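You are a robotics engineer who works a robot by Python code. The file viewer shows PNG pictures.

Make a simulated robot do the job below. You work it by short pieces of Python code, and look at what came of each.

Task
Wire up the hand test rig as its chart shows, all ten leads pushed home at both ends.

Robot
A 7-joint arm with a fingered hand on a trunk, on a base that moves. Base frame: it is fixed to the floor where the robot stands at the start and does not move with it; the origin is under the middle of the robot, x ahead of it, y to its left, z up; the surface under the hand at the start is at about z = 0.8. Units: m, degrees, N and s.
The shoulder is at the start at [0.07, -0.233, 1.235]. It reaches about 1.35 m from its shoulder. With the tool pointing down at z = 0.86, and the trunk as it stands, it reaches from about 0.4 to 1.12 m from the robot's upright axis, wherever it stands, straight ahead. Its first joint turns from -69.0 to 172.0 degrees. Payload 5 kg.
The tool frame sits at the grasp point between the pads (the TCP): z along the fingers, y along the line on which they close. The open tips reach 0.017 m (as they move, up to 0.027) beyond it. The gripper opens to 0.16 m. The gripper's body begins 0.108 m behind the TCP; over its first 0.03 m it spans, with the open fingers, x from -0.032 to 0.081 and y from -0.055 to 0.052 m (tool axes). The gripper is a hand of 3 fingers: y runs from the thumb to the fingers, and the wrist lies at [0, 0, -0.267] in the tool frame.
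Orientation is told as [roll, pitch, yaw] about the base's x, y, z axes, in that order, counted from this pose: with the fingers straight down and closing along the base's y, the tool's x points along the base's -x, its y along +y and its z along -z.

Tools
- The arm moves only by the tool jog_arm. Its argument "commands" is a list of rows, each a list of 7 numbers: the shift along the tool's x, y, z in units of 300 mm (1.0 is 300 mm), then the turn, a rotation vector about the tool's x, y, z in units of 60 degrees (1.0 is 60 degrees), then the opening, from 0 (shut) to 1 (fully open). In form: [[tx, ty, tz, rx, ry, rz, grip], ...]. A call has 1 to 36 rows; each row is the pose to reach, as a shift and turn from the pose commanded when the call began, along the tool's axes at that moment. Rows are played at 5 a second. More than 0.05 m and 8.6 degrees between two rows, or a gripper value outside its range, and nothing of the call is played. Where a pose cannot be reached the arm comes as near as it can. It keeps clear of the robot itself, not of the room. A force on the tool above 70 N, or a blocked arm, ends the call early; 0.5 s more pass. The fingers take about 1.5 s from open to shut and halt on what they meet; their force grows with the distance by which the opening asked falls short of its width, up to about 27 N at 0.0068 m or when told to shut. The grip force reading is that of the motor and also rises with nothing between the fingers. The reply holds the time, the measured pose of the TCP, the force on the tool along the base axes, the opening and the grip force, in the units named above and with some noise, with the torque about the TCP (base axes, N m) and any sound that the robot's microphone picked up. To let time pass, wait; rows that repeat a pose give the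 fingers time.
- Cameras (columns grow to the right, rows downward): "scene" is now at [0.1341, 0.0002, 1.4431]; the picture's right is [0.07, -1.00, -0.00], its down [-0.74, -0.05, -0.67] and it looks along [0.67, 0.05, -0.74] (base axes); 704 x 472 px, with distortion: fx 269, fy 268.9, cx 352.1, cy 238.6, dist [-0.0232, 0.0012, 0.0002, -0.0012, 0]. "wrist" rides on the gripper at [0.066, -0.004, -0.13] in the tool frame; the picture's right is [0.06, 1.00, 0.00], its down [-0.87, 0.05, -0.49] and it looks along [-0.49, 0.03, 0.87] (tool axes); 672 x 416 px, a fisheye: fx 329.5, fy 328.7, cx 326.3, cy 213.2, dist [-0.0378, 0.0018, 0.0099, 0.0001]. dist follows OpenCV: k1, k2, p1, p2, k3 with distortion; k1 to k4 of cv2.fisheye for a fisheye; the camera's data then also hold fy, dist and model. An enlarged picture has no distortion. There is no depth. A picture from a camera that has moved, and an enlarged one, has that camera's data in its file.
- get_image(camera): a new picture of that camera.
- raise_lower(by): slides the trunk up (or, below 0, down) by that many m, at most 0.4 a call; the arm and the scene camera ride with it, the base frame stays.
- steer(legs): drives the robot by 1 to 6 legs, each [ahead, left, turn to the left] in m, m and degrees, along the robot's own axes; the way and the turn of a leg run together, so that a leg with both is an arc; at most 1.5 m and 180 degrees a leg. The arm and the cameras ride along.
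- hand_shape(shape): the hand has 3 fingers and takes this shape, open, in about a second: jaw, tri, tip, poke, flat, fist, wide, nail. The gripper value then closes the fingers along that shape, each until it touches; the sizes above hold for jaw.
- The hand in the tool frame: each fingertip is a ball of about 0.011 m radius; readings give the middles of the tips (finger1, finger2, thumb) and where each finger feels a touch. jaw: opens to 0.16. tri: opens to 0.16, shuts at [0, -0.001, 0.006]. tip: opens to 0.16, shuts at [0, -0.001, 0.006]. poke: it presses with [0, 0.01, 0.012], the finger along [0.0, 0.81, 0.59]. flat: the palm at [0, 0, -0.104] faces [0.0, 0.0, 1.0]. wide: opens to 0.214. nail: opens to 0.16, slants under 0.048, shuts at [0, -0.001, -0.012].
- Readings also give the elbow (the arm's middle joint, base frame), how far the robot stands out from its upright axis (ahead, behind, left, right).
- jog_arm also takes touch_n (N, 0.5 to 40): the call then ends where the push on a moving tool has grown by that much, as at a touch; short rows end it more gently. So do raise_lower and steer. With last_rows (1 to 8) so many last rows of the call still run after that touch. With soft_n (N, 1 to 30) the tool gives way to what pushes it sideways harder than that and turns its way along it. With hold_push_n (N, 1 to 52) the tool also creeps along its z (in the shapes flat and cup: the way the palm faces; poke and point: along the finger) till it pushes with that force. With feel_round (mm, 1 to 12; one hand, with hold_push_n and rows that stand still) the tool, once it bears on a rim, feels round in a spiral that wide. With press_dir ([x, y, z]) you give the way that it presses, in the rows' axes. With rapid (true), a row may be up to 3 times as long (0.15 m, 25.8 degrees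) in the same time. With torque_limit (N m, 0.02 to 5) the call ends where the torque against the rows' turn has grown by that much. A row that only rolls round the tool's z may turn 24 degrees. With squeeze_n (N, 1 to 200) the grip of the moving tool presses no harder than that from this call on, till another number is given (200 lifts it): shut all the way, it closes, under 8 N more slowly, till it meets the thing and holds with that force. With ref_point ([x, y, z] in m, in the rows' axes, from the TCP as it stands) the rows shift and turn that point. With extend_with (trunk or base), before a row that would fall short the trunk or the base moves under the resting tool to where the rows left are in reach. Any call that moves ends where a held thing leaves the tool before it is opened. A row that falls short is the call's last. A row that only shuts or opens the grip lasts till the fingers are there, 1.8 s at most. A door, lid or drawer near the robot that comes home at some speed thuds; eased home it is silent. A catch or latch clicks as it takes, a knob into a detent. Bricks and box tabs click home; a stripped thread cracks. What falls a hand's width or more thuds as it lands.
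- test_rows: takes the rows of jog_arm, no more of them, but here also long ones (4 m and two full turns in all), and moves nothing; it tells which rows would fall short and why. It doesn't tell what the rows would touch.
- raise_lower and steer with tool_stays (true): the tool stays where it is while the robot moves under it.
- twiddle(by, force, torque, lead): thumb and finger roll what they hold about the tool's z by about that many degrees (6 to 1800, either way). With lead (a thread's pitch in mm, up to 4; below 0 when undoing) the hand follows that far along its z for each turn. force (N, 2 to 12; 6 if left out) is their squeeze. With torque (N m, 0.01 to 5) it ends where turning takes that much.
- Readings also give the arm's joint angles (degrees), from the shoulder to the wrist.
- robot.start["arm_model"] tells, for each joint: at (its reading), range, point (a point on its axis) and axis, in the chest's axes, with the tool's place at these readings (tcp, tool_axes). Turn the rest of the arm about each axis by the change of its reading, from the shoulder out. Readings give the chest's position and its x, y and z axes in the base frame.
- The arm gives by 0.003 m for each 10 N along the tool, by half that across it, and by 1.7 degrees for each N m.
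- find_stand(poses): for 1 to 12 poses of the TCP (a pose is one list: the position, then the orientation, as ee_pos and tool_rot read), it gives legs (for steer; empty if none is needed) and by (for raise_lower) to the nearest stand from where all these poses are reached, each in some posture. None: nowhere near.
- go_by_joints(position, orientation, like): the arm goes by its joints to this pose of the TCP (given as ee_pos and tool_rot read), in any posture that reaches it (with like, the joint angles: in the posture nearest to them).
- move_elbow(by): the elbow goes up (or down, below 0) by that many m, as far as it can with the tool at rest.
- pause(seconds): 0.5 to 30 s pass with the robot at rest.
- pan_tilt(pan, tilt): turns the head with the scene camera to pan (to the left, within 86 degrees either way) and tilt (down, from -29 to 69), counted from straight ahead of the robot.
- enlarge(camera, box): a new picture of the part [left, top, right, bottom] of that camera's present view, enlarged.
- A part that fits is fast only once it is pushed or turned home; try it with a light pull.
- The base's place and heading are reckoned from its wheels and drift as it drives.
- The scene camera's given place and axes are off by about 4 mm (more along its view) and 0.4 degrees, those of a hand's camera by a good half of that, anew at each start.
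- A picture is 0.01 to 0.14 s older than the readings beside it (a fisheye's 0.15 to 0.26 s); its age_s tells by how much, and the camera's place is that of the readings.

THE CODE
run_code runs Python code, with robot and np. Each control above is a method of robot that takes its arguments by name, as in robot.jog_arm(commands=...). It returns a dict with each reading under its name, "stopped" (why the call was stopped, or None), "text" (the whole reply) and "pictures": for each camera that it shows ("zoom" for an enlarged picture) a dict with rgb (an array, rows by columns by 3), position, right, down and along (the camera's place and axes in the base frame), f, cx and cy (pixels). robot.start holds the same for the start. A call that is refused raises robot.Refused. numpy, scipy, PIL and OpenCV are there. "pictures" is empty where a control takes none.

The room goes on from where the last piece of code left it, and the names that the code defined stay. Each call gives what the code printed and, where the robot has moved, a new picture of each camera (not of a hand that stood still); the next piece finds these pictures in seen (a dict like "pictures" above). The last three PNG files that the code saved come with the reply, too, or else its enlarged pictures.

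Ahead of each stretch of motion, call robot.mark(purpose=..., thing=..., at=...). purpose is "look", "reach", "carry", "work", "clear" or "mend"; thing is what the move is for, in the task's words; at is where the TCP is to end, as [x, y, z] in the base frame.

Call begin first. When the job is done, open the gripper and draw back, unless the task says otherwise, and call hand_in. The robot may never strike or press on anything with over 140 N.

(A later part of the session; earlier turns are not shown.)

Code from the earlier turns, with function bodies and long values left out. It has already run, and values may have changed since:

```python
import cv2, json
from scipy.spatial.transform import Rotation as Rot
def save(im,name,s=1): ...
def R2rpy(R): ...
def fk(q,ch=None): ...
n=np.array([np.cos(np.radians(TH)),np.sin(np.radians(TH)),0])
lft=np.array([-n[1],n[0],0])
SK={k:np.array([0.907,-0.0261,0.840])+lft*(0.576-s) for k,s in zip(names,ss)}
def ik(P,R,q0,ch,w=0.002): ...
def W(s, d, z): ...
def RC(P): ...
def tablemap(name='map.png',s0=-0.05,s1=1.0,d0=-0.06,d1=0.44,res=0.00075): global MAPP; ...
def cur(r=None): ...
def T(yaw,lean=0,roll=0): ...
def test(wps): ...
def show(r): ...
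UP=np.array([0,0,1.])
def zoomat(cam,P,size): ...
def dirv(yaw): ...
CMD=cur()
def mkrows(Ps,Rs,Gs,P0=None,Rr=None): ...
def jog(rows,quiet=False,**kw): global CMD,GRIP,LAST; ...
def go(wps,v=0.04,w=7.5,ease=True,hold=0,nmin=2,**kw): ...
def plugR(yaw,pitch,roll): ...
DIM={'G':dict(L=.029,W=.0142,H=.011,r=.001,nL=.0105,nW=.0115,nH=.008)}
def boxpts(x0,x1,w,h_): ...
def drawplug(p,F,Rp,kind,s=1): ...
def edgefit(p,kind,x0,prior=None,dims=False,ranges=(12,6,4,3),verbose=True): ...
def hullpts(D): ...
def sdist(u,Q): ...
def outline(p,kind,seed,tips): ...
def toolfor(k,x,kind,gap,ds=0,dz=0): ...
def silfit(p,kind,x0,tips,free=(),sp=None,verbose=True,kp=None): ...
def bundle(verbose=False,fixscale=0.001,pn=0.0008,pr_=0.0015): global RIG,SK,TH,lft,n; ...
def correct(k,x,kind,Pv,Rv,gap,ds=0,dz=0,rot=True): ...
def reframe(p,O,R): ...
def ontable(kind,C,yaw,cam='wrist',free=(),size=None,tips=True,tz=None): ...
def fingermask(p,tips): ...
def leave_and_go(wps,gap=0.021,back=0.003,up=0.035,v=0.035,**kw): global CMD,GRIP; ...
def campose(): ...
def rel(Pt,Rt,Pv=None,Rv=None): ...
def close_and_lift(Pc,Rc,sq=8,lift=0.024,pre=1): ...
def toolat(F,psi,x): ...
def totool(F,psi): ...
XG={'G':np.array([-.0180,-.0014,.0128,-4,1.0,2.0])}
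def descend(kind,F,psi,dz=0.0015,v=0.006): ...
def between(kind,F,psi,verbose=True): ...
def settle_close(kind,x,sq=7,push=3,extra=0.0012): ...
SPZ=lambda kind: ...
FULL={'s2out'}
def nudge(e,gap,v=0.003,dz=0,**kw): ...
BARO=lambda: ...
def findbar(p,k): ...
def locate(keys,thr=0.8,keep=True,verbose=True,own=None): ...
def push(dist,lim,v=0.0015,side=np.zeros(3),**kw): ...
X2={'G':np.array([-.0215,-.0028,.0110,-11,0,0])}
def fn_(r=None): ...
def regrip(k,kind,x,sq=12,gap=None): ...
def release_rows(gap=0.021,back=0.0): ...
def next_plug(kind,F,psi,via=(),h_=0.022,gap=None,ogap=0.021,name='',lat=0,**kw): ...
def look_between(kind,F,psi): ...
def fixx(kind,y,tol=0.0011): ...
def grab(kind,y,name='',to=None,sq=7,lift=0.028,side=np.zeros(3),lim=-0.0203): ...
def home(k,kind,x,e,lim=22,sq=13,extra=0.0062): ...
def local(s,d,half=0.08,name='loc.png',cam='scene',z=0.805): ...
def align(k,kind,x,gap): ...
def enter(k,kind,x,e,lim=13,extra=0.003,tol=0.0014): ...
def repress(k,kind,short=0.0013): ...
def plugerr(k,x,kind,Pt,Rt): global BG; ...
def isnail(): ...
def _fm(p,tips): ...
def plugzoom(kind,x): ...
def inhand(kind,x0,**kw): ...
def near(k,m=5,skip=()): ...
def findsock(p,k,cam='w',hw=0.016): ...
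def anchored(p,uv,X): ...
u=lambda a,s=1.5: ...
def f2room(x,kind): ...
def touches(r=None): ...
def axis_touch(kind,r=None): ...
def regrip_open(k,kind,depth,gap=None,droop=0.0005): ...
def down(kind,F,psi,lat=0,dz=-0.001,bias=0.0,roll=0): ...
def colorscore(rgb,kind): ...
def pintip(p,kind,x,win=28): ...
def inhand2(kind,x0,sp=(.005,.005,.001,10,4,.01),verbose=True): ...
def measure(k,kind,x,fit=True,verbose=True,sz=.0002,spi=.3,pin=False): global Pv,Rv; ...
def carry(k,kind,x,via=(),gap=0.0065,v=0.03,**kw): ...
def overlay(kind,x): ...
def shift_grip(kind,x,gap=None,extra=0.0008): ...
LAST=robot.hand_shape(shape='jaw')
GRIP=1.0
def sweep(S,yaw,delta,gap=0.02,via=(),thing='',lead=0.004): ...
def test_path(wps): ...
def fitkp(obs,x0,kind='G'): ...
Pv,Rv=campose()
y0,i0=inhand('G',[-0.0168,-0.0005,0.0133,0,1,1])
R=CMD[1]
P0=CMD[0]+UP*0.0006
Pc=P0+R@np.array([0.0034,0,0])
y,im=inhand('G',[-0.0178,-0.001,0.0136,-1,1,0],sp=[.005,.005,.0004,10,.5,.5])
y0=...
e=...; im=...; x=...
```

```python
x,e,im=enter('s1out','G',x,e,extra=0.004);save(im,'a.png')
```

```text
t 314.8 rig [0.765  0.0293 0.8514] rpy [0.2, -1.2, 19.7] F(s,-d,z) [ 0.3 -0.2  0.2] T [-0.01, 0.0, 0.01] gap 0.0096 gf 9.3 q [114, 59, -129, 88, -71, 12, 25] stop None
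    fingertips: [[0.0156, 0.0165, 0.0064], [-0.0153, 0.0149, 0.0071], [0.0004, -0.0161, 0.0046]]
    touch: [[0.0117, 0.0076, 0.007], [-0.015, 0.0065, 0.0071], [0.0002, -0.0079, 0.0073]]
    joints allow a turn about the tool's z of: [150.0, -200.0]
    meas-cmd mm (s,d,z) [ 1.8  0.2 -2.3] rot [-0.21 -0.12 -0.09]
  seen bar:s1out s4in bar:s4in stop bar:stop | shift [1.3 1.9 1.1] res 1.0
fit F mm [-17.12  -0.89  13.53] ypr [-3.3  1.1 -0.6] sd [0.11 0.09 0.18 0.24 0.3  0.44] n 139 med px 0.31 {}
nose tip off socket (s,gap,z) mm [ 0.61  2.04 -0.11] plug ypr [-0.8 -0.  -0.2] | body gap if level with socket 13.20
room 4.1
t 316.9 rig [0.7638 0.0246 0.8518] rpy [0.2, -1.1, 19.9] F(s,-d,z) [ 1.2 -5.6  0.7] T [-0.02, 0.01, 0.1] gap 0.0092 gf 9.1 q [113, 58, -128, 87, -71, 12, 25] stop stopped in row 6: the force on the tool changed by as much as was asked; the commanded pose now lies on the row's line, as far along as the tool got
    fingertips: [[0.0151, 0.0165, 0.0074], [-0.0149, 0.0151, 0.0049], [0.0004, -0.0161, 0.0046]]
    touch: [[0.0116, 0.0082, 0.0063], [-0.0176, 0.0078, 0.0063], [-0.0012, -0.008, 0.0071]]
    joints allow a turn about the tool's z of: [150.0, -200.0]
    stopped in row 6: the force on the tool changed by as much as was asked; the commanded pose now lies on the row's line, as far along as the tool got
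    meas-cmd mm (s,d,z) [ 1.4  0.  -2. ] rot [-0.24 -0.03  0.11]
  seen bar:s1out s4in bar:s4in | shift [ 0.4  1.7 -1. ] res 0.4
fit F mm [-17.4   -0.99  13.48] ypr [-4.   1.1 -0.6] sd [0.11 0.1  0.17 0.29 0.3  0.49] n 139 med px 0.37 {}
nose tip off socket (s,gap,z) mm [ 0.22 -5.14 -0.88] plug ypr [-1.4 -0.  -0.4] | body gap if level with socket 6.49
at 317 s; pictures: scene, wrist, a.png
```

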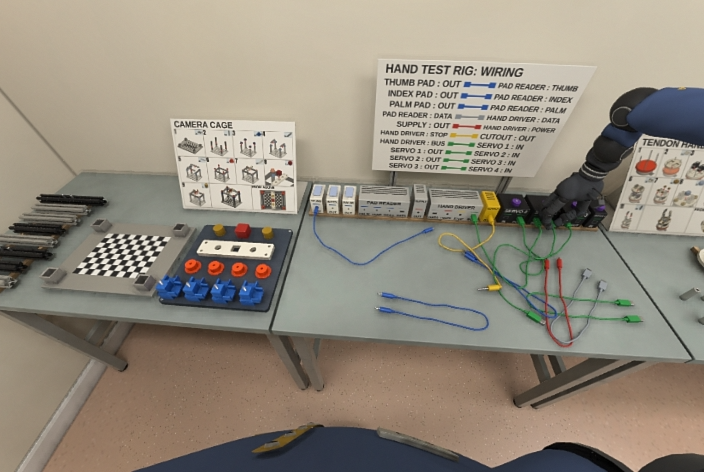

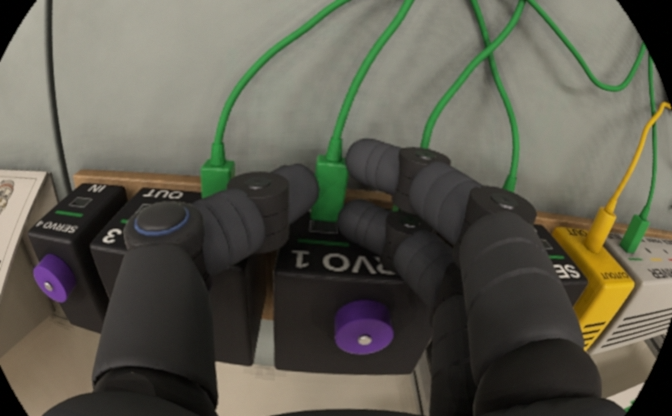

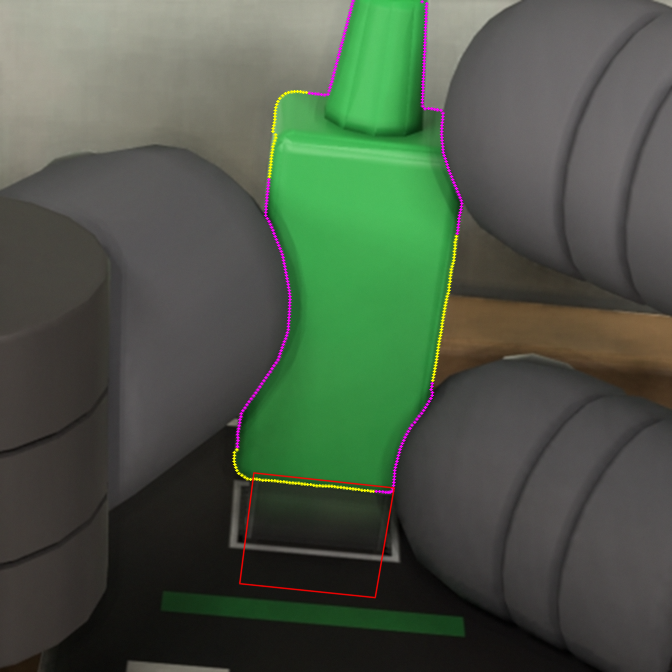

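```python
def home(k,kind,x,e,lim=22,sq=13,extra=0.0062,gap=None):
    x,i1,i2=regrip(k,kind,x,sq=sq,gap=gap)
    push(DIM[kind]['nL']+e[1]+extra,lim,v=0.002,hold=1)
    x,e,im=measure(k,kind,x)
    return x,e,np.hstack([i1,im])
X2['G']=np.array([-0.024,-0.0026,0.0115,-9,0,0])
x,e,im=home('s1out','G',x,e,gap=0.0195);save(im,'a.png')
```

```text
fit F mm [-22.85  -3.03  11.23] ypr [-11.6  -0.2  -0.4] sd [0.19 0.04 0.35 0.13 0.46 0.41] n 239 med px 0.59 {}
t 319.3 rig [0.7655 0.0304 0.8516] rpy [0.3, -0.1, 26.1] F(s,-d,z) [ 0.5 -0.8 -0.5] T [0.0, 0.01, -0.01] gap 0.0081 gf 9.6 q [113, 58, -129, 87, -72, 13, 18] stop None
    mean force: [-0.27, -0.14, 0.59]
    fingertips: [[0.0146, 0.0127, 0.0059], [-0.0149, 0.0143, 0.0056], [0.0, -0.015, 0.0052]]
    touch: [[0.0149, 0.0065, 0.0116], [-0.0129, 0.0068, 0.0061], [-0.0016, -0.0064, 0.0068]]
    joints allow a turn about the tool's z of: [150.0, -190.0]
    meas-cmd mm (s,d,z) [ 1.7 -1.9 -1.4] rot [-0.03 -0.08 -0.04]
fit F mm [-22.69  -3.    11.22] ypr [-10.6  -0.3   0.6] sd [0.2  0.08 0.34 0.23 0.49 0.51] n 98 med px 0.73 {}
t 321.4 rig [0.7655 0.0265 0.8524] rpy [0.5, 1.0, 26.0] F(s,-d,z) [-0.1 -5.3  4.1] T [0.0, 0.05, 0.0] gap 0.0066 gf 13.4 q [113, 57, -129, 86, -72, 14, 18] stop stopped in row 8: the force on the tool changed by as much as was asked; the commanded pose now lies on the row's line, as far along as the tool got
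    fingertips: [[0.015, 0.012, 0.0062], [-0.0149, 0.0143, 0.0056], [-0.0002, -0.0129, 0.0035]]
    touch: [[0.0115, 0.0093, 0.0135], [-0.0141, 0.0073, 0.007], [-0.0018, -0.0042, 0.0078]]
    joints allow a turn about the tool's z of: [160.0, -190.0]
    stopped in row 8: the force on the tool changed by as much as was asked; the commanded pose now lies on the row's line, as far along as the tool got
    meas-cmd mm (s,d,z) [ 1.6 -0.  -0.6] rot [-0.34  0.99 -0.14]
  seen bar:s1out s3out s4in bar:s4in | shift [ 0.5  0.5 -0.1] res 1.0
fit F mm [-18.91  -1.37  11.29] ypr [-11.   -0.4   1.5] sd [0.14 0.24 0.2  0.64 0.3  0.66] n 91 med px 0.30 {}
nose tip off socket (s,gap,z) mm [ 0.05 -3.84  0.47] plug ypr [-2.2  0.7  1.7] | body gap if level with socket 6.92
at 321 s; pictures: scene, wrist, a.png
```

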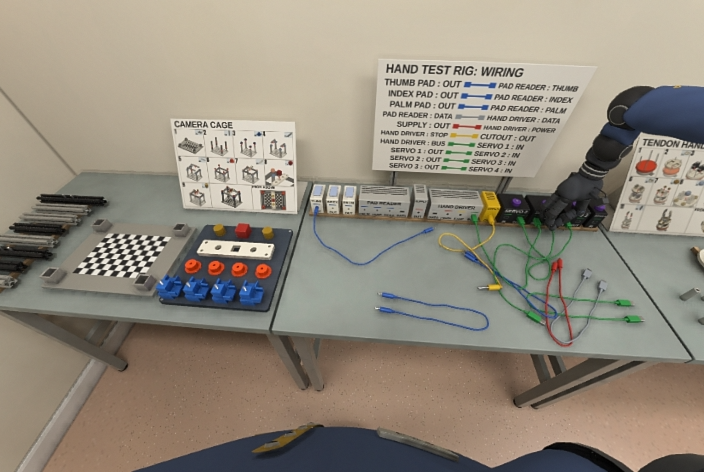

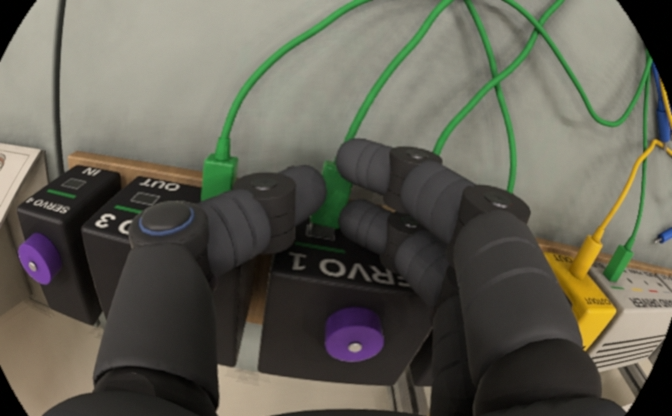

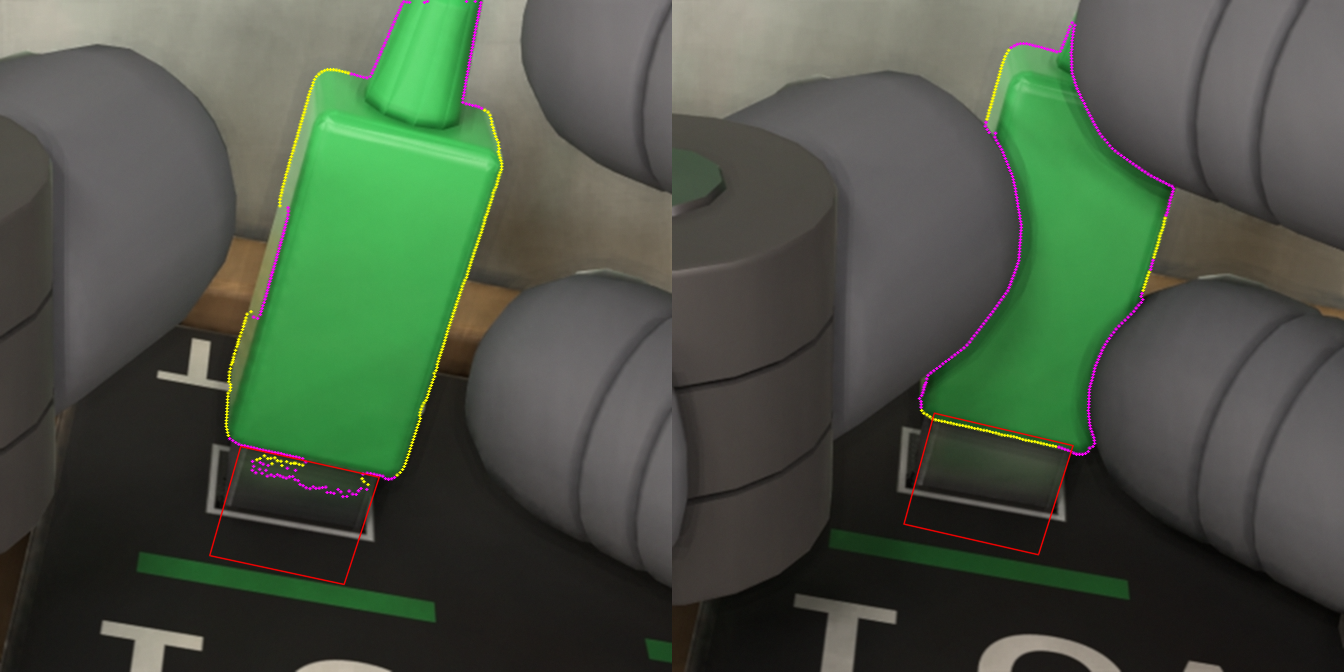

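```python
ims=[zoomat('wrist',SK['s3out'],0.035)['rgb'],zoomat('scene',W(0.632,0.347,0.808),0.06)['rgb'],zoomat('scene',SK['s2in'],0.06)['rgb'],zoomat('scene',W(0.89,0.30,0.808),0.1)['rgb']]
ims=[cv2.resize(i,(600,int(600*i.shape[0]/i.shape[1]))) for i in ims];ims[0]=np.clip(ims[0].astype(float)*2.2,0,255).astype(np.uint8);ims[2]=np.clip(ims[2].astype(float)*2.2,0,255).astype(np.uint8)
pad=lambda i: np.vstack([i,np.zeros((600-i.shape[0],600,3),np.uint8)])[:600]
save(np.vstack([np.hstack([pad(ims[0]),pad(ims[1])]),np.hstack([pad(ims[2]),pad(ims[3])])]),'a.png');save(zoomat('scene',SK['s1out']-n*0.02,0.14),'b.png')
```

```text
at 321 s; pictures: a.png, b.png
```

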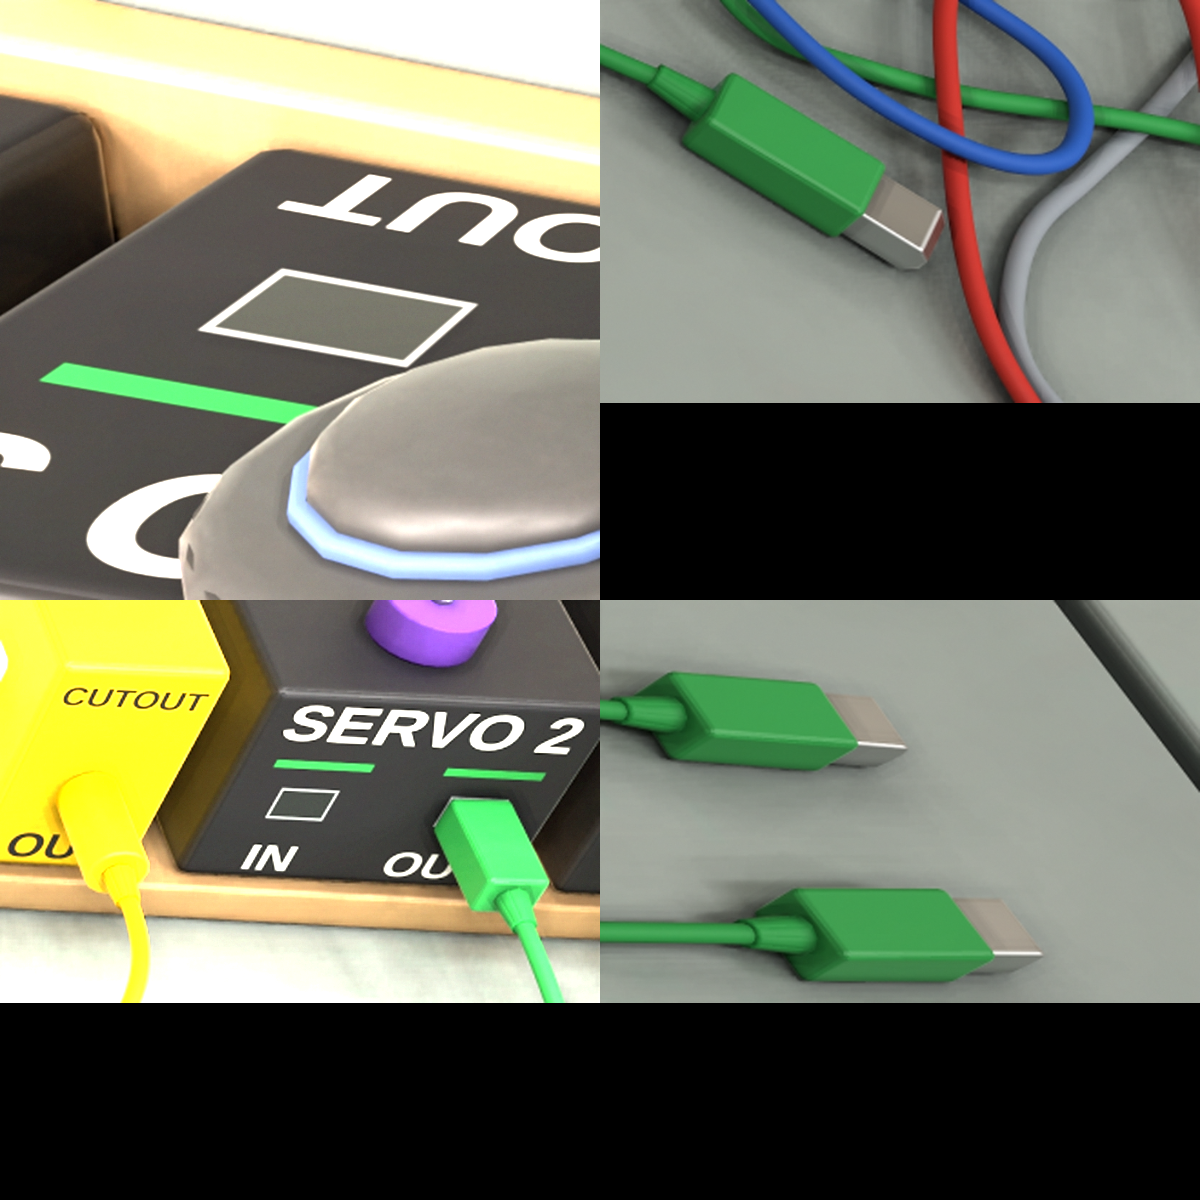

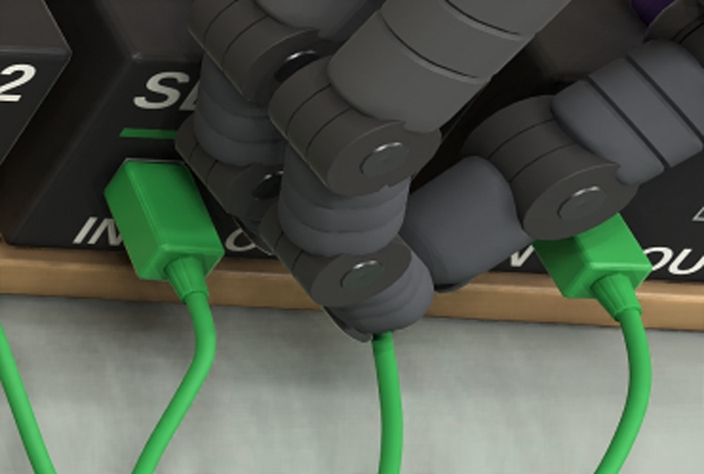

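```python
robot.mark(purpose='mend',thing='green plug in SERVO 1 OUT',at=list(CMD[0]-n*0.005))
X2['G']=np.array([-0.0232,-0.0016,0.0095,-9,0,-4])
base=CMD[0]-n*0.0012;Rt=np.array([n,lft,UP]).T@plugR(*X2['G'][3:6]).T;Pt=SK['s1out']-n*0.007-Rt@X2['G'][:3]
Pc=base+(Pt-Pv);Rc=(Rt@Rv.T)@CMD[1];print(RC(Pc),R2rpy(Rc))
jog(mkrows([base,base,(base+Pc)/2,Pc,Pc],[CMD[1],CMD[1],Rc,Rc,Rc],[0.0185/.16]*5))
Pv,Rv=locate(['s1out']+near('s1out',4,skip=['s1out']),own='s1out')
y,im=inhand('G',X2['G'],sp=[.005,.005,.002,5,3,3]);e,ypr=plugerr('s1out',y,'G',Pv,Rv);save(im,'a.png')
```

```text
[0.7653 0.0319 0.8502] [ 3.8418 -1.6506 26.2513]
t 322.9 rig [0.7677 0.0306 0.8474] rpy [4.0, -0.9, 26.1] F(s,-d,z) [ 0.6 -0.6  0.7] T [0.04, -0.02, 0.0] gap 0.0189 gf 0.1 q [112, 60, -128, 86, -70, 15, 16] stop None
    fingertips: [[0.0146, 0.0201, 0.0063], [-0.0144, 0.0202, 0.0054], [0.0, -0.0212, 0.0047]]
    joints allow a turn about the tool's z of: [160.0, -190.0]
    meas-cmd mm (s,d,z) [ 2.4 -1.3 -2.8] rot [-0.19  0.74 -0.15]
  seen bar:s1out s4in bar:s4in | shift [1.3 0.  0.4] res 0.4
fit F mm [-23.55  -0.85   9.01] ypr [-12.2  -1.8  -5.3] sd [0.21 0.04 0.34 0.17 0.86 0.51] n 218 med px 0.48 {}
nose tip off socket (s,gap,z) mm [ 0.25 -4.51  0.68] plug ypr [-3.5 -1.9 -1.3] | body gap if level with socket 6.36
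at 323 s; pictures: scene, wrist, a.png
```

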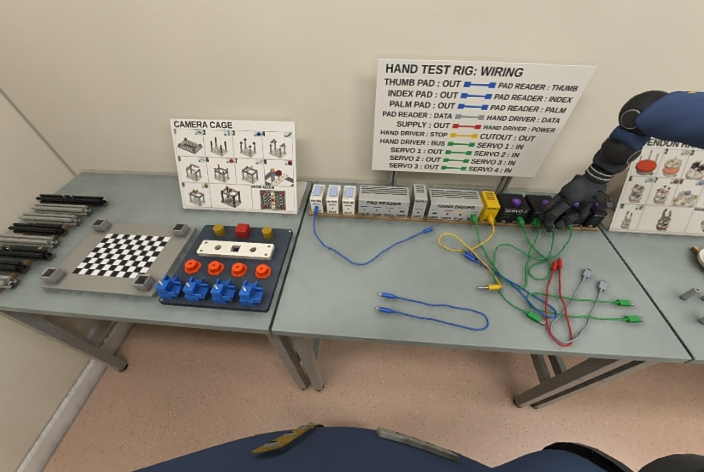

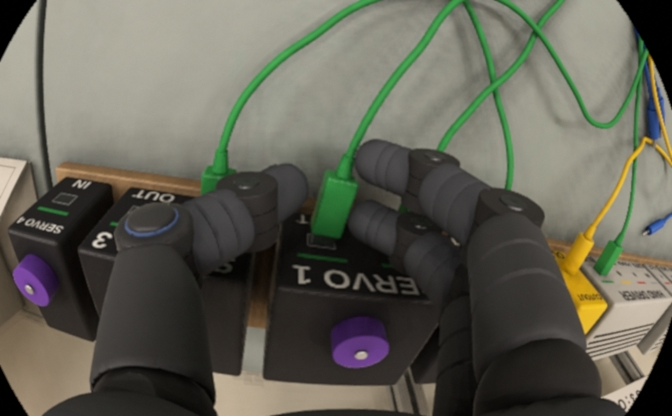

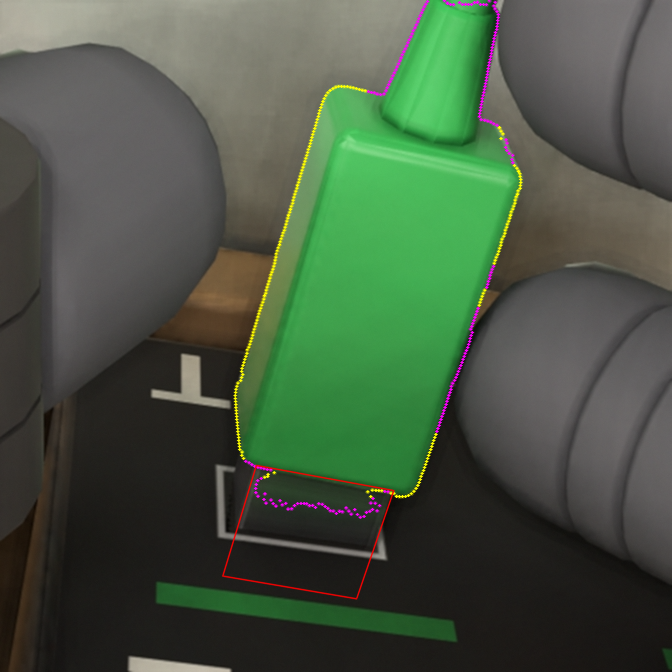

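```python
jog(mkrows([CMD[0]]*3,[CMD[1]]*3,[0]*3),squeeze_n=11)
x,e,im=measure('s1out','G',y,sz=.001,spi=2);save(im,'a.png')
```

```text
t 324.4 rig [0.7677 0.0309 0.8473] rpy [4.0, -0.8, 26.1] F(s,-d,z) [-0.9 -2.1  0.3] T [0.0, 0.03, -0.01] gap 0.0091 gf 10.7 q [112, 60, -128, 86, -70, 15, 16] stop None
    mean force: [-0.77, 0.28, 0.34]
    fingertips: [[0.0148, 0.0155, 0.0063], [-0.0155, 0.0156, 0.0064], [0.0002, -0.0147, 0.0036]]
    touch: [[0.0148, 0.0078, 0.0091], [-0.0143, 0.0079, 0.0052], [-0.0008, -0.0056, 0.0054]]
    joints allow a turn about the tool's z of: [160.0, -190.0]
    meas-cmd mm (s,d,z) [ 2.4 -0.9 -2.9] rot [-0.23  0.83 -0.15]
  seen bar:s1out s4in bar:s4in | shift [1.5 0.  0.2] res 0.4
fit F mm [-25.23  -1.13   7.94] ypr [-7.6 -2.2 -5.8] sd [0.51 0.07 0.72 0.36 1.6  0.83] n 58 med px 0.54 {}
nose tip off socket (s,gap,z) mm [-0.36 -5.89  1.64] plug ypr [ 1.1 -2.5 -1.7] | body gap if level with socket 4.44
at 325 s; pictures: scene, wrist, a.png
```

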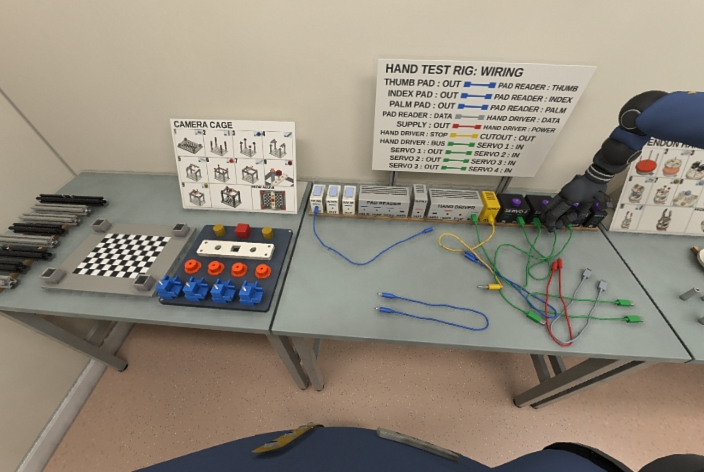

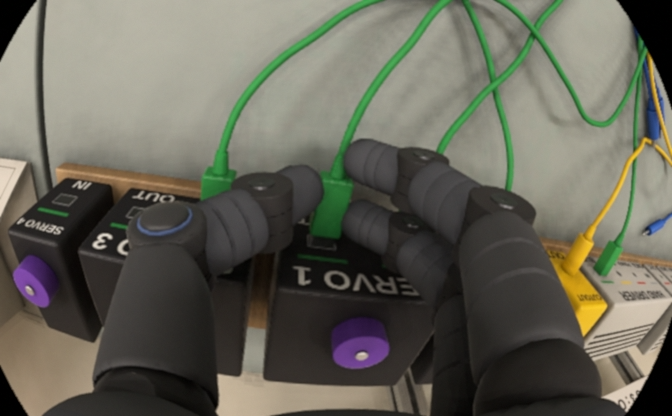

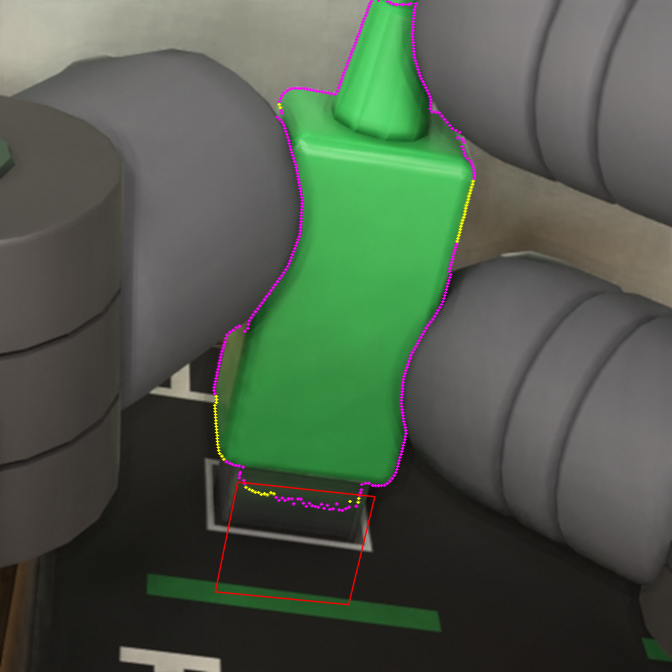

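```python
go([(CMD[0]+n*0.002+UP*0.0009,CMD[1],None),(CMD[0]+n*0.012+UP*0.0012,CMD[1],None)],v=0.002,ease=False,touch_n=18,hold=1,squeeze_n=14)
x,e,im=measure('s1out','G',np.array([-0.0235,-0.0011,0.009,-8.5,-1,-4]),sz=.0005,spi=1);save(im,'a.png')
```

```text
t 326.9 rig [0.7681 0.0234 0.848 ] rpy [4.0, -0.6, 26.1] F(s,-d,z) [  1.7 -12.    1.2] T [-0.02, 0.08, -0.03] gap 0.0079 gf 13.7 q [112, 59, -128, 84, -71, 16, 16] stop None
    fingertips: [[0.0152, 0.0145, 0.0055], [-0.0155, 0.0156, 0.0064], [-0.0003, -0.014, 0.0051]]
    touch: [[0.015, 0.0072, 0.0085], [-0.0144, 0.0083, 0.0059], [-0.0008, -0.0045, 0.0046]]
    joints allow a turn about the tool's z of: [160.0, -190.0]
    heard: snap
    meas-cmd mm (s,d,z) [ 2.8  3.5 -3.4] rot [-0.32  1.01 -0.15]
  seen bar:s1out s3out s4in bar:s4in | shift [1.9 0.  0.4] res 0.5
fit F mm [-22.49  -0.64   9.16] ypr [-7.5 -0.9 -4.6] sd [0.19 0.05 0.26 0.2  0.88 0.49] n 127 med px 0.24 {}
nose tip off socket (s,gap,z) mm [  0.12 -10.58   0.58] plug ypr [ 1.3 -1.  -0.6] | body gap if level with socket 0.27
at 327 s; pictures: scene, wrist, a.png
```

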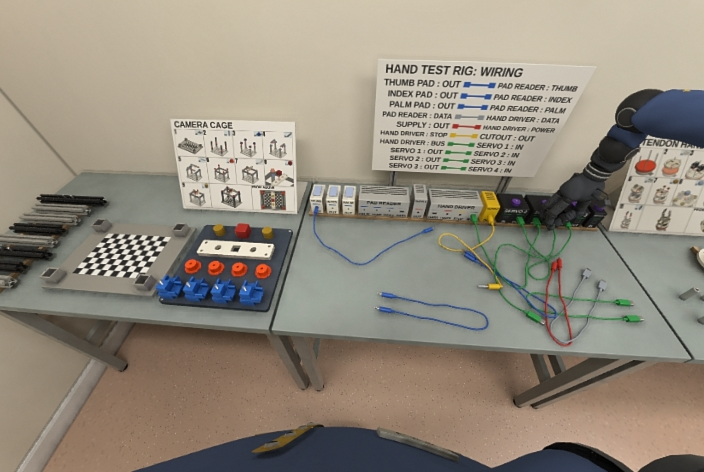

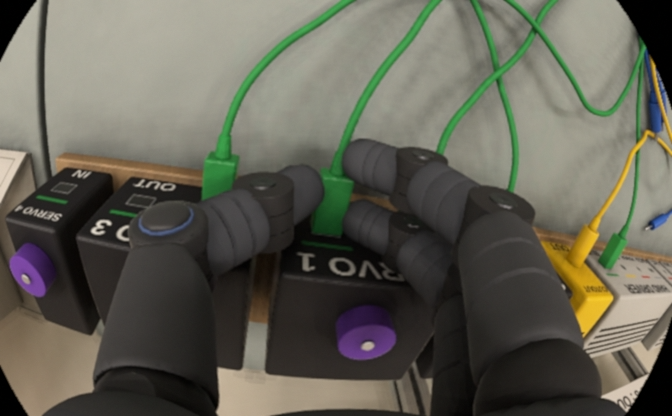

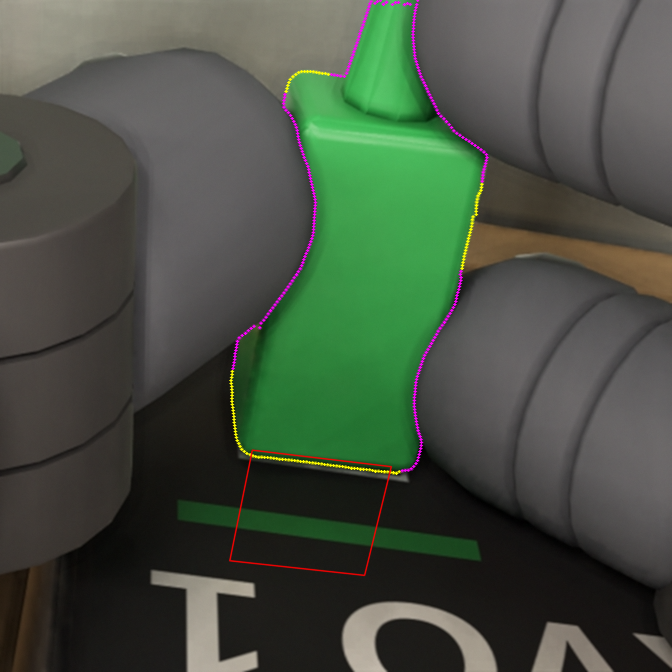

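```python
FULL.add('s1out');X2['G']=np.array([-0.0237,-0.0014,0.009,-8.5,0,0])
tablemap();local(0.58,0.25,0.15,'b.png');None
```

```text
at 327 s; pictures: map.png, b.png
```

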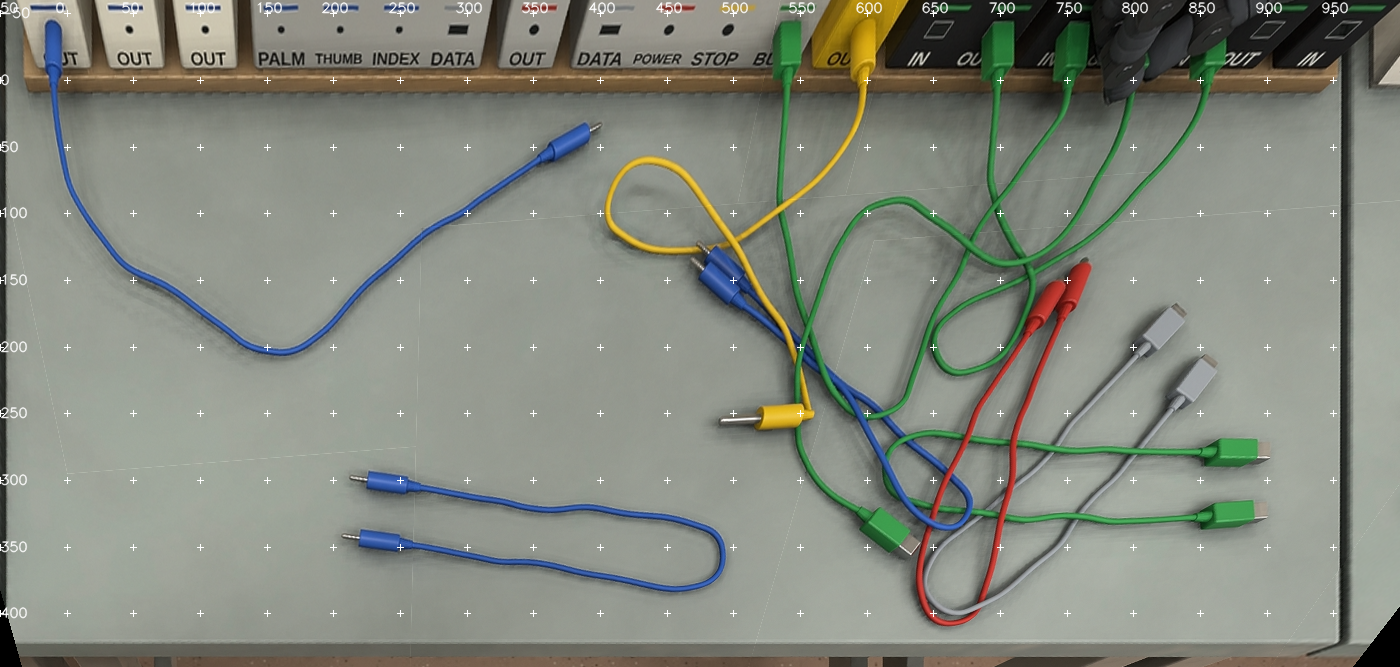

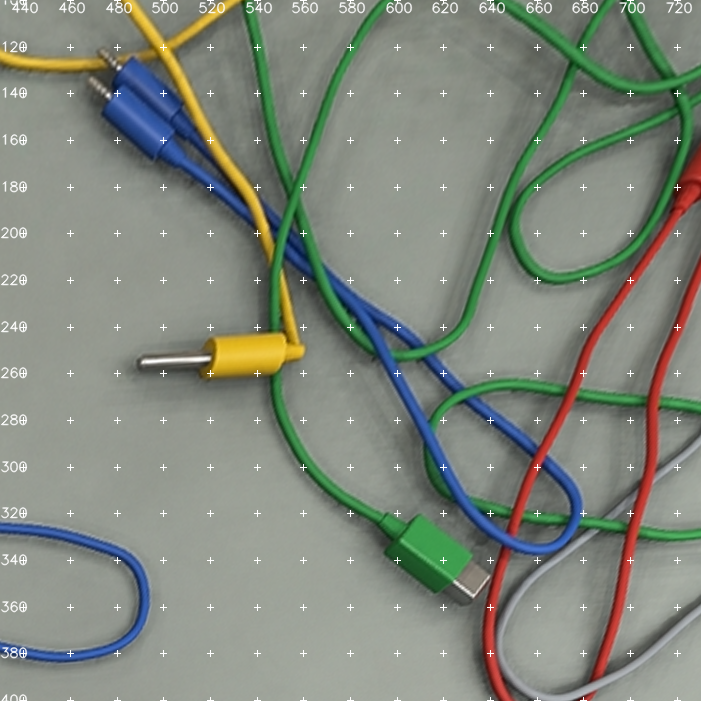

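```python
XG['G']=np.array([-0.0163,-0.0012,0.0134,-2.5,0.5,0.5])
F,psi,im=ontable('G',W(0.878,0.277,0.806),-71,cam='scene')
robot.mark(purpose='clear',thing='green plug in SERVO 1 OUT',at=list(CMD[0]+UP*0.035))
F,psi,im=next_plug('G',F,psi,via=[(W(0.80,0.13,0.89),T(-10),0.022)],gap=0.0235,ogap=0.0185,name='green lead plug for SERVO 3 OUT')
save(im,'a.png');save(zoomat('scene',(SK['s1out']+SK['s2out'])/2,0.2),'b.png')
```

```text
G scene F rig [0.8861 0.2804 0.8065] yaw -73.3 []
t 331.3 rig [0.8532 0.2412 0.8827] rpy [-0.8, 0.0, -55.7] F(s,-d,z) [-0.1  0.   0. ] T [-0.01, 0.0, -0.02] gap 0.0223 gf 0.0 q [142, 82, -146, 107, -85, 5, 95] stop None
    fingertips: [[0.0154, 0.0214, 0.0059], [-0.0161, 0.0218, 0.0057], [-0.0003, -0.0241, 0.005]]
    out of reach, approached as far as the arm can: row 18 (row 18: joint 3, 5 at its end (1 is at the shoulder); short by 0.014 m and 4.0 degrees)
    joints allow a turn about the tool's z of: [70.0, -260.0]
    meas-cmd mm (s,d,z) [-16.5 -38.5  40.9] rot [ 0.3   0.47 15.11]
G wrist F rig [0.8892 0.2786 0.8066] yaw -72.8 []
at 331 s; pictures: scene, wrist, a.png, b.png
```

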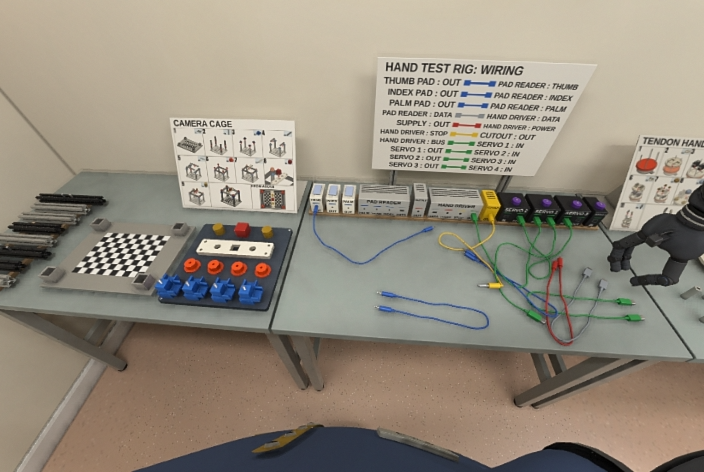

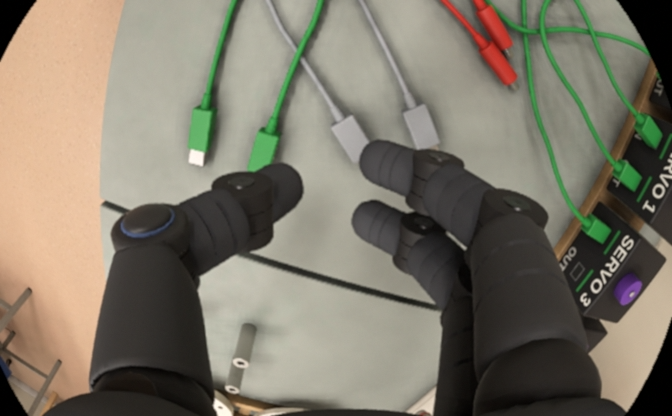

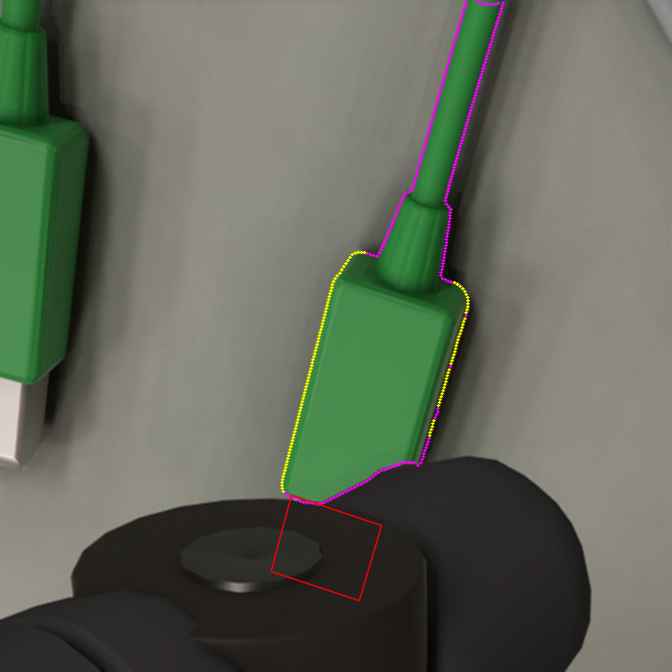

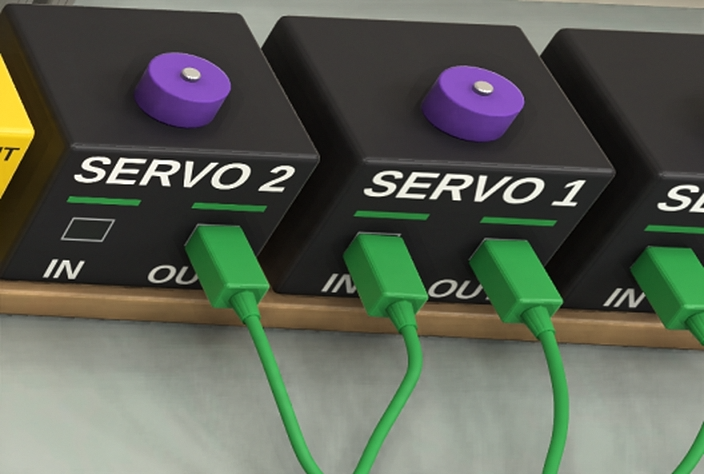

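```python
CMD=cur()
_jog=jog
def jog(rows,quiet=False,**kw):
    global CMD
    r=_jog(rows,quiet=quiet,**kw)
    if 'out of reach' in r['text']:
        CMD=cur();r['stopped']=r['stopped'] or 'out of reach'
        if quiet: print('OUT OF REACH')
    return r
q0=np.array(LAST['joint angles'],float)
for nm,s_,d_ in (('G4a',0.873,0.278),('G4b',0.870,0.325),('Gyb',0.84,0.23),('Gya',0.82,0.195)):
    for z in (0.80,0.82,0.845,0.87):
        q,ep,er=ik(W(s_,d_,z),T(-70),q0,LAST);print(nm,z,q.round(),round(ep*1000,1),round(er,1))
G,RG=toolat(F,psi,XG['G'])
print(test([(G+UP*0.025,RG),(G,RG)]));print(test([(G,RG)]))
```

```text
G4a 0.8 [ 137.   88. -147.  106.  -80.   -1.  105.] 0.0 0.0
G4a 0.82 [ 139.   88. -145.  107.  -83.   -1.  105.] 0.0 0.0
G4a 0.845 [ 141.   87. -147.  106.  -84.    1.  106.] 10.4 0.4
G4a 0.87 [ 142.   85. -147.  106.  -84.    3.  106.] 25.0 0.8
G4b 0.8 [ 111.   94. -118.  111.  -84.   -4.  105.] 0.0 0.0
G4b 0.82 [ 82.  94. -89. 112. -84.  -2. 106.] 0.0 0.0
G4b 0.845 [ 139.   88. -147.  108.  -84.    0.  107.] 45.0 2.2
G4b 0.87 [ 140.   86. -147.  107.  -84.    2.  107.] 60.3 2.4
Gyb 0.8 [ 131.   79. -147.  105.  -73.    3.  111.] 0.0 0.0
Gyb 0.82 [ 134.   79. -147.  106.  -75.    3.  111.] 0.0 0.0
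Gyb 0.845 [ 136.   80. -146.  106.  -78.    4.  111.] 0.0 0.0
Gyb 0.87 [ 139.   80. -146.  106.  -81.    5.  111.] 0.0 0.0
Gya 0.8 [ 128.   73. -147.  104.  -68.    5.  114.] 0.0 0.0
Gya 0.82 [ 130.   74. -147.  104.  -71.    6.  114.] 0.0 0.0
Gya 0.845 [ 133.   74. -147.  104.  -73.    7.  114.] 0.0 0.0
Gya 0.87 [ 134.   75. -145.  105.  -77.    7.  113.] 0.0 0.0
would fall short: row 1 (row 1: joint 3, 5 at its end (1 is at the shoulder); short by 0.047 m and 12.0 degrees; another posture of the arm reaches the last pose; with extend_with the robot looks for a place from which the rows are in reach)
fingertips at the last pose, as now bent (base frame): [[0.748, -0.377, 0.815], [0.758, -0.405, 0.815], [0.71, -0.406, 0.817]]
every row is in reach
fingertips at the last pose, as now bent (base frame): [[0.748, -0.377, 0.815], [0.758, -0.405, 0.815], [0.71, -0.406, 0.817]]
at 331 s; pictures: scene, wrist
```

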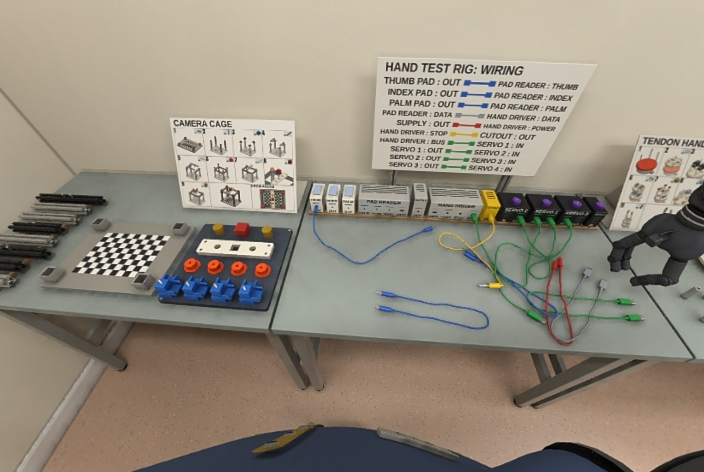

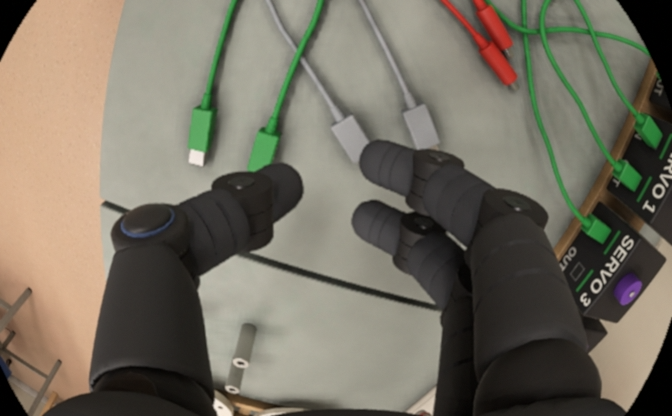

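```python
def tilt(R,ang,az):
    """tip the fingers by ang toward the horizontal direction az (base yaw)"""
    return Rot.from_rotvec(np.cross(dirv(az),UP)*np.radians(ang)).as_matrix()@R
_,_,pts,axs=fk(q0,LAST);fa=pts[4]-pts[3];az=np.degrees(np.arctan2(fa[1],fa[0]));print('forearm az',az,RC(pts[3]),RC(pts[1]))
for ang in (0,3,5,8):
    print(ang,ik(G+UP*0.022,tilt(RG,ang,az),q0,LAST)[0].round(),test([(G+UP*0.04+n*0.02,tilt(RG,ang,az)),(G+UP*0.022,tilt(RG,ang,az)),(G+UP*0.008,tilt(RG,ang/3,az)),(G,RG)]).split('\n')[0])
```

```text
forearm az 34.11890021902866 [0.9621 0.6483 1.2889] [0.4103 0.7403 1.2273]
0 [ 141.   87. -147.  107.  -84.    1.  107.] would fall short: row 1, 2 (row 1: joint 3, 5 at its end (1 is at the shoulder); short by 0.017 m and 7.0 degrees; another posture of the arm reaches the last pose; with extend_with the robot looks for a place from which the rows are in reach)
3 [ 143.   89. -147.  107.  -84.   -1.  106.] would fall short: row 1, 2 (row 1: joint 3, 5 at its end (1 is at the shoulder); short by 0.017 m and 7.0 degrees; another posture of the arm reaches the last pose; with extend_with the robot looks for a place from which the rows are in reach)
5 [ 115.   92. -117.  109.  -84.   -2.  105.] would fall short: row 1, 2 (row 1: joint 3, 5 at its end (1 is at the shoulder); short by 0.017 m and 8.0 degrees; another posture of the arm reaches the last pose; with extend_with the robot looks for a place from which the rows are in reach)
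8 [ 130.   95. -129.  110.  -84.   -4.  103.] would fall short: row 1, 2 (row 1: joint 3, 5 at its end (1 is at the shoulder); short by 0.018 m and 8.0 degrees; another posture of the arm reaches the last pose; with extend_with the robot looks for a place from which the rows are in reach)
at 331 s; pictures: scene, wrist
```

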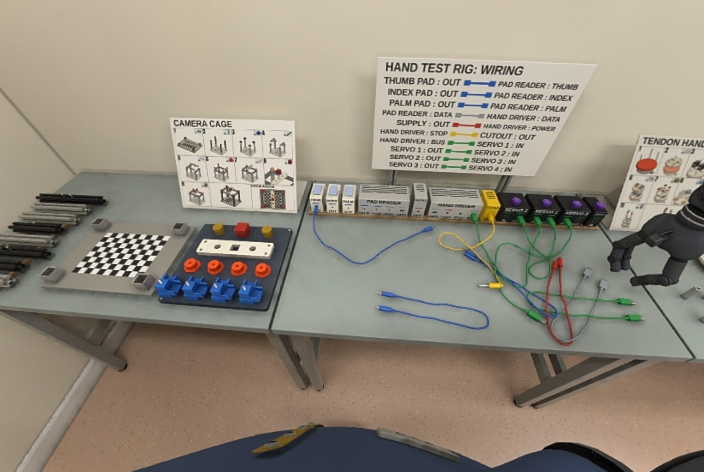

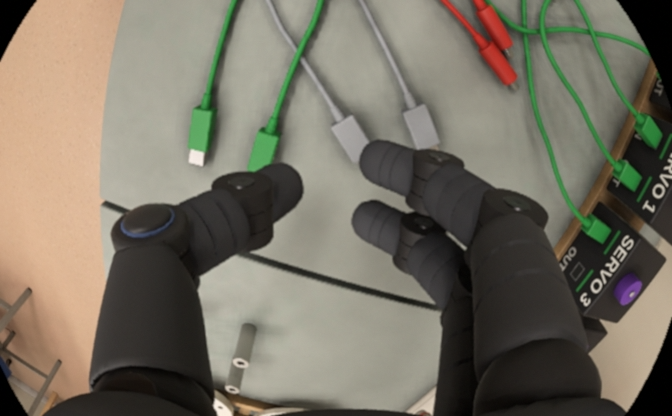

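```python
for up in (0.0,0.06,0.10):
    ch={'chest position':list(np.array(LAST['chest position'])+UP*up),'chest axes':LAST['chest axes']};print('up',up)
    for nm,P,R,qs in (('G4a hover',W(.873,.278,.86),T(-70),q0),('G4b hover',W(.87,.325,.85),T(-70),q0),('G4b',W(.87,.325,.82),T(-70),q0),('s4in',W(.918,.024,.848),T(26),[114,65,-129,80,-71,12,15]),('index',W(.054,.026,.826),T(24),[104,3,-117,84,-65,16,78]),('left far',W(0.0,.15,.88),T(17),[104,3,-117,100,-65,16,78]),('G1b',W(.58,.34,.82),T(245),[112,72,-126,137,-75,-6,-160]),('B1',W(.24,.345,.80),T(100),[112,30,-126,137,-65,-6,30])):
        q,ep,er=ik(P,R,np.array(qs,float),ch);print('  ',nm,q.round(),round(ep*1000,1))
```

```text
up 0.0
   G4a hover [ 141.   86. -147.  106.  -84.    2.  106.] 19.2
   G4b hover [ 139.   88. -147.  108.  -84.    1.  107.] 48.1
   G4b [ 82.  94. -89. 112. -84.  -2. 106.] 0.0
   s4in [ 112.   59. -132.   69.  -72.   18.    0.] 0.0
   index [ 104.    4. -118.   86.  -65.   16.   75.] 0.0
   left far [ 108.    3. -111.  100.  -68.   14.   97.] 0.0
   G1b [ 113.   73. -125.  138.  -76.   -5. -165.] 0.0
   B1 [ 106.   23. -120.  138.  -63.   -7.   26.] 0.0
up 0.06
   G4a hover [ 137.   88. -147.  106.  -80.   -1.  105.] 0.0
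   G4b hover [ 123.   94. -130.  111.  -84.   -5.  105.] 0.0
   G4b [ 136.   95. -146.  110.  -82.   -7.  104.] 0.0
   s4in [ 107.   59. -132.   68.  -67.   18.    2.] 0.0
   index [ 100.    4. -120.   84.  -62.   13.   75.] 0.0
   left far [ 104.    2. -113.   99.  -65.   10.   97.] 0.0
   G1b [ 107.   71. -128.  135.  -70.  -11. -168.] 0.0
   B1 [ 102.   21. -125.  134.  -60.  -12.   24.] 0.0
up 0.1
   G4a hover [ 131.   87. -147.  106.  -74.   -2.  105.] 0.0
   G4b hover [ 135.   95. -147.  109.  -80.   -7.  104.] 0.0
   G4b [ 130.   93. -147.  108.  -74.   -7.  103.] 0.0
   s4in [ 103.   58. -132.   67.  -63.   18.    2.] 0.0
   index [  98.    3. -121.   83.  -60.   11.   74.] 0.0
   left far [ 101.    2. -115.   98.  -64.    8.   96.] 0.0
   G1b [ 103.   70. -130.  133.  -66.  -15. -169.] 0.0
   B1 [  98.   21. -127.  132.  -58.  -16.   22.] 0.0
at 331 s; pictures: none, as the robot has not moved
```

```python
robot.mark(purpose='reach',thing='green lead plug for SERVO 3 OUT',at=list(G))
LAST=robot.raise_lower(by=0.10,tool_stays=True);show(LAST);CMD=cur();print(LAST['chest position'])
print(test([(G+UP*0.04,RG),(G+UP*0.022,RG),(G,RG)]))
go([(G+UP*0.042+n*0.008,RG,0.0235),(G+UP*0.022,RG,0.0235,0.012)],v=0.02)
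F,psi,im=ontable('G',F-dirv(psi)*.0148,psi);save(im,'a.png')
```

```text
t 333.4 rig [0.8532 0.2412 0.8823] rpy [-0.8, 0.1, -55.7] F(s,-d,z) [ 0.4 -0.  -0.1] T [0.02, 0.0, 0.0] gap 0.0224 gf 0.1 q [131, 80, -148, 105, -73, 2, 95] stop None
    fingertips: [[0.0154, 0.0214, 0.0059], [-0.0161, 0.0218, 0.0057], [-0.0003, -0.0241, 0.005]]
[0.0221, 0.1023, 1.3291]
every row is in reach
fingertips at the last pose, as now bent (base frame): [[0.749, -0.377, 0.815], [0.759, -0.405, 0.816], [0.71, -0.406, 0.817]]
t 334.8 rig [0.8739 0.2771 0.8412] rpy [-1.0, -0.6, -70.1] F(s,-d,z) [ 0.1 -0.3  0.1] T [-0.01, -0.02, 0.0] gap 0.0224 gf 0.1 q [127, 86, -144, 106, -74, -3, 106] stop None
    fingertips: [[0.0154, 0.0214, 0.0059], [-0.0161, 0.0218, 0.0057], [-0.0003, -0.0241, 0.005]]
    joints allow a turn about the tool's z of: [60.0, -270.0]
    meas-cmd mm (s,d,z) [ 1.2 -0.9 -0.6] rot [-0.28  0.41  0.15]
G wrist F rig [0.8885 0.2784 0.8065] yaw -72.5 []
at 335 s; pictures: scene, wrist, a.png
```

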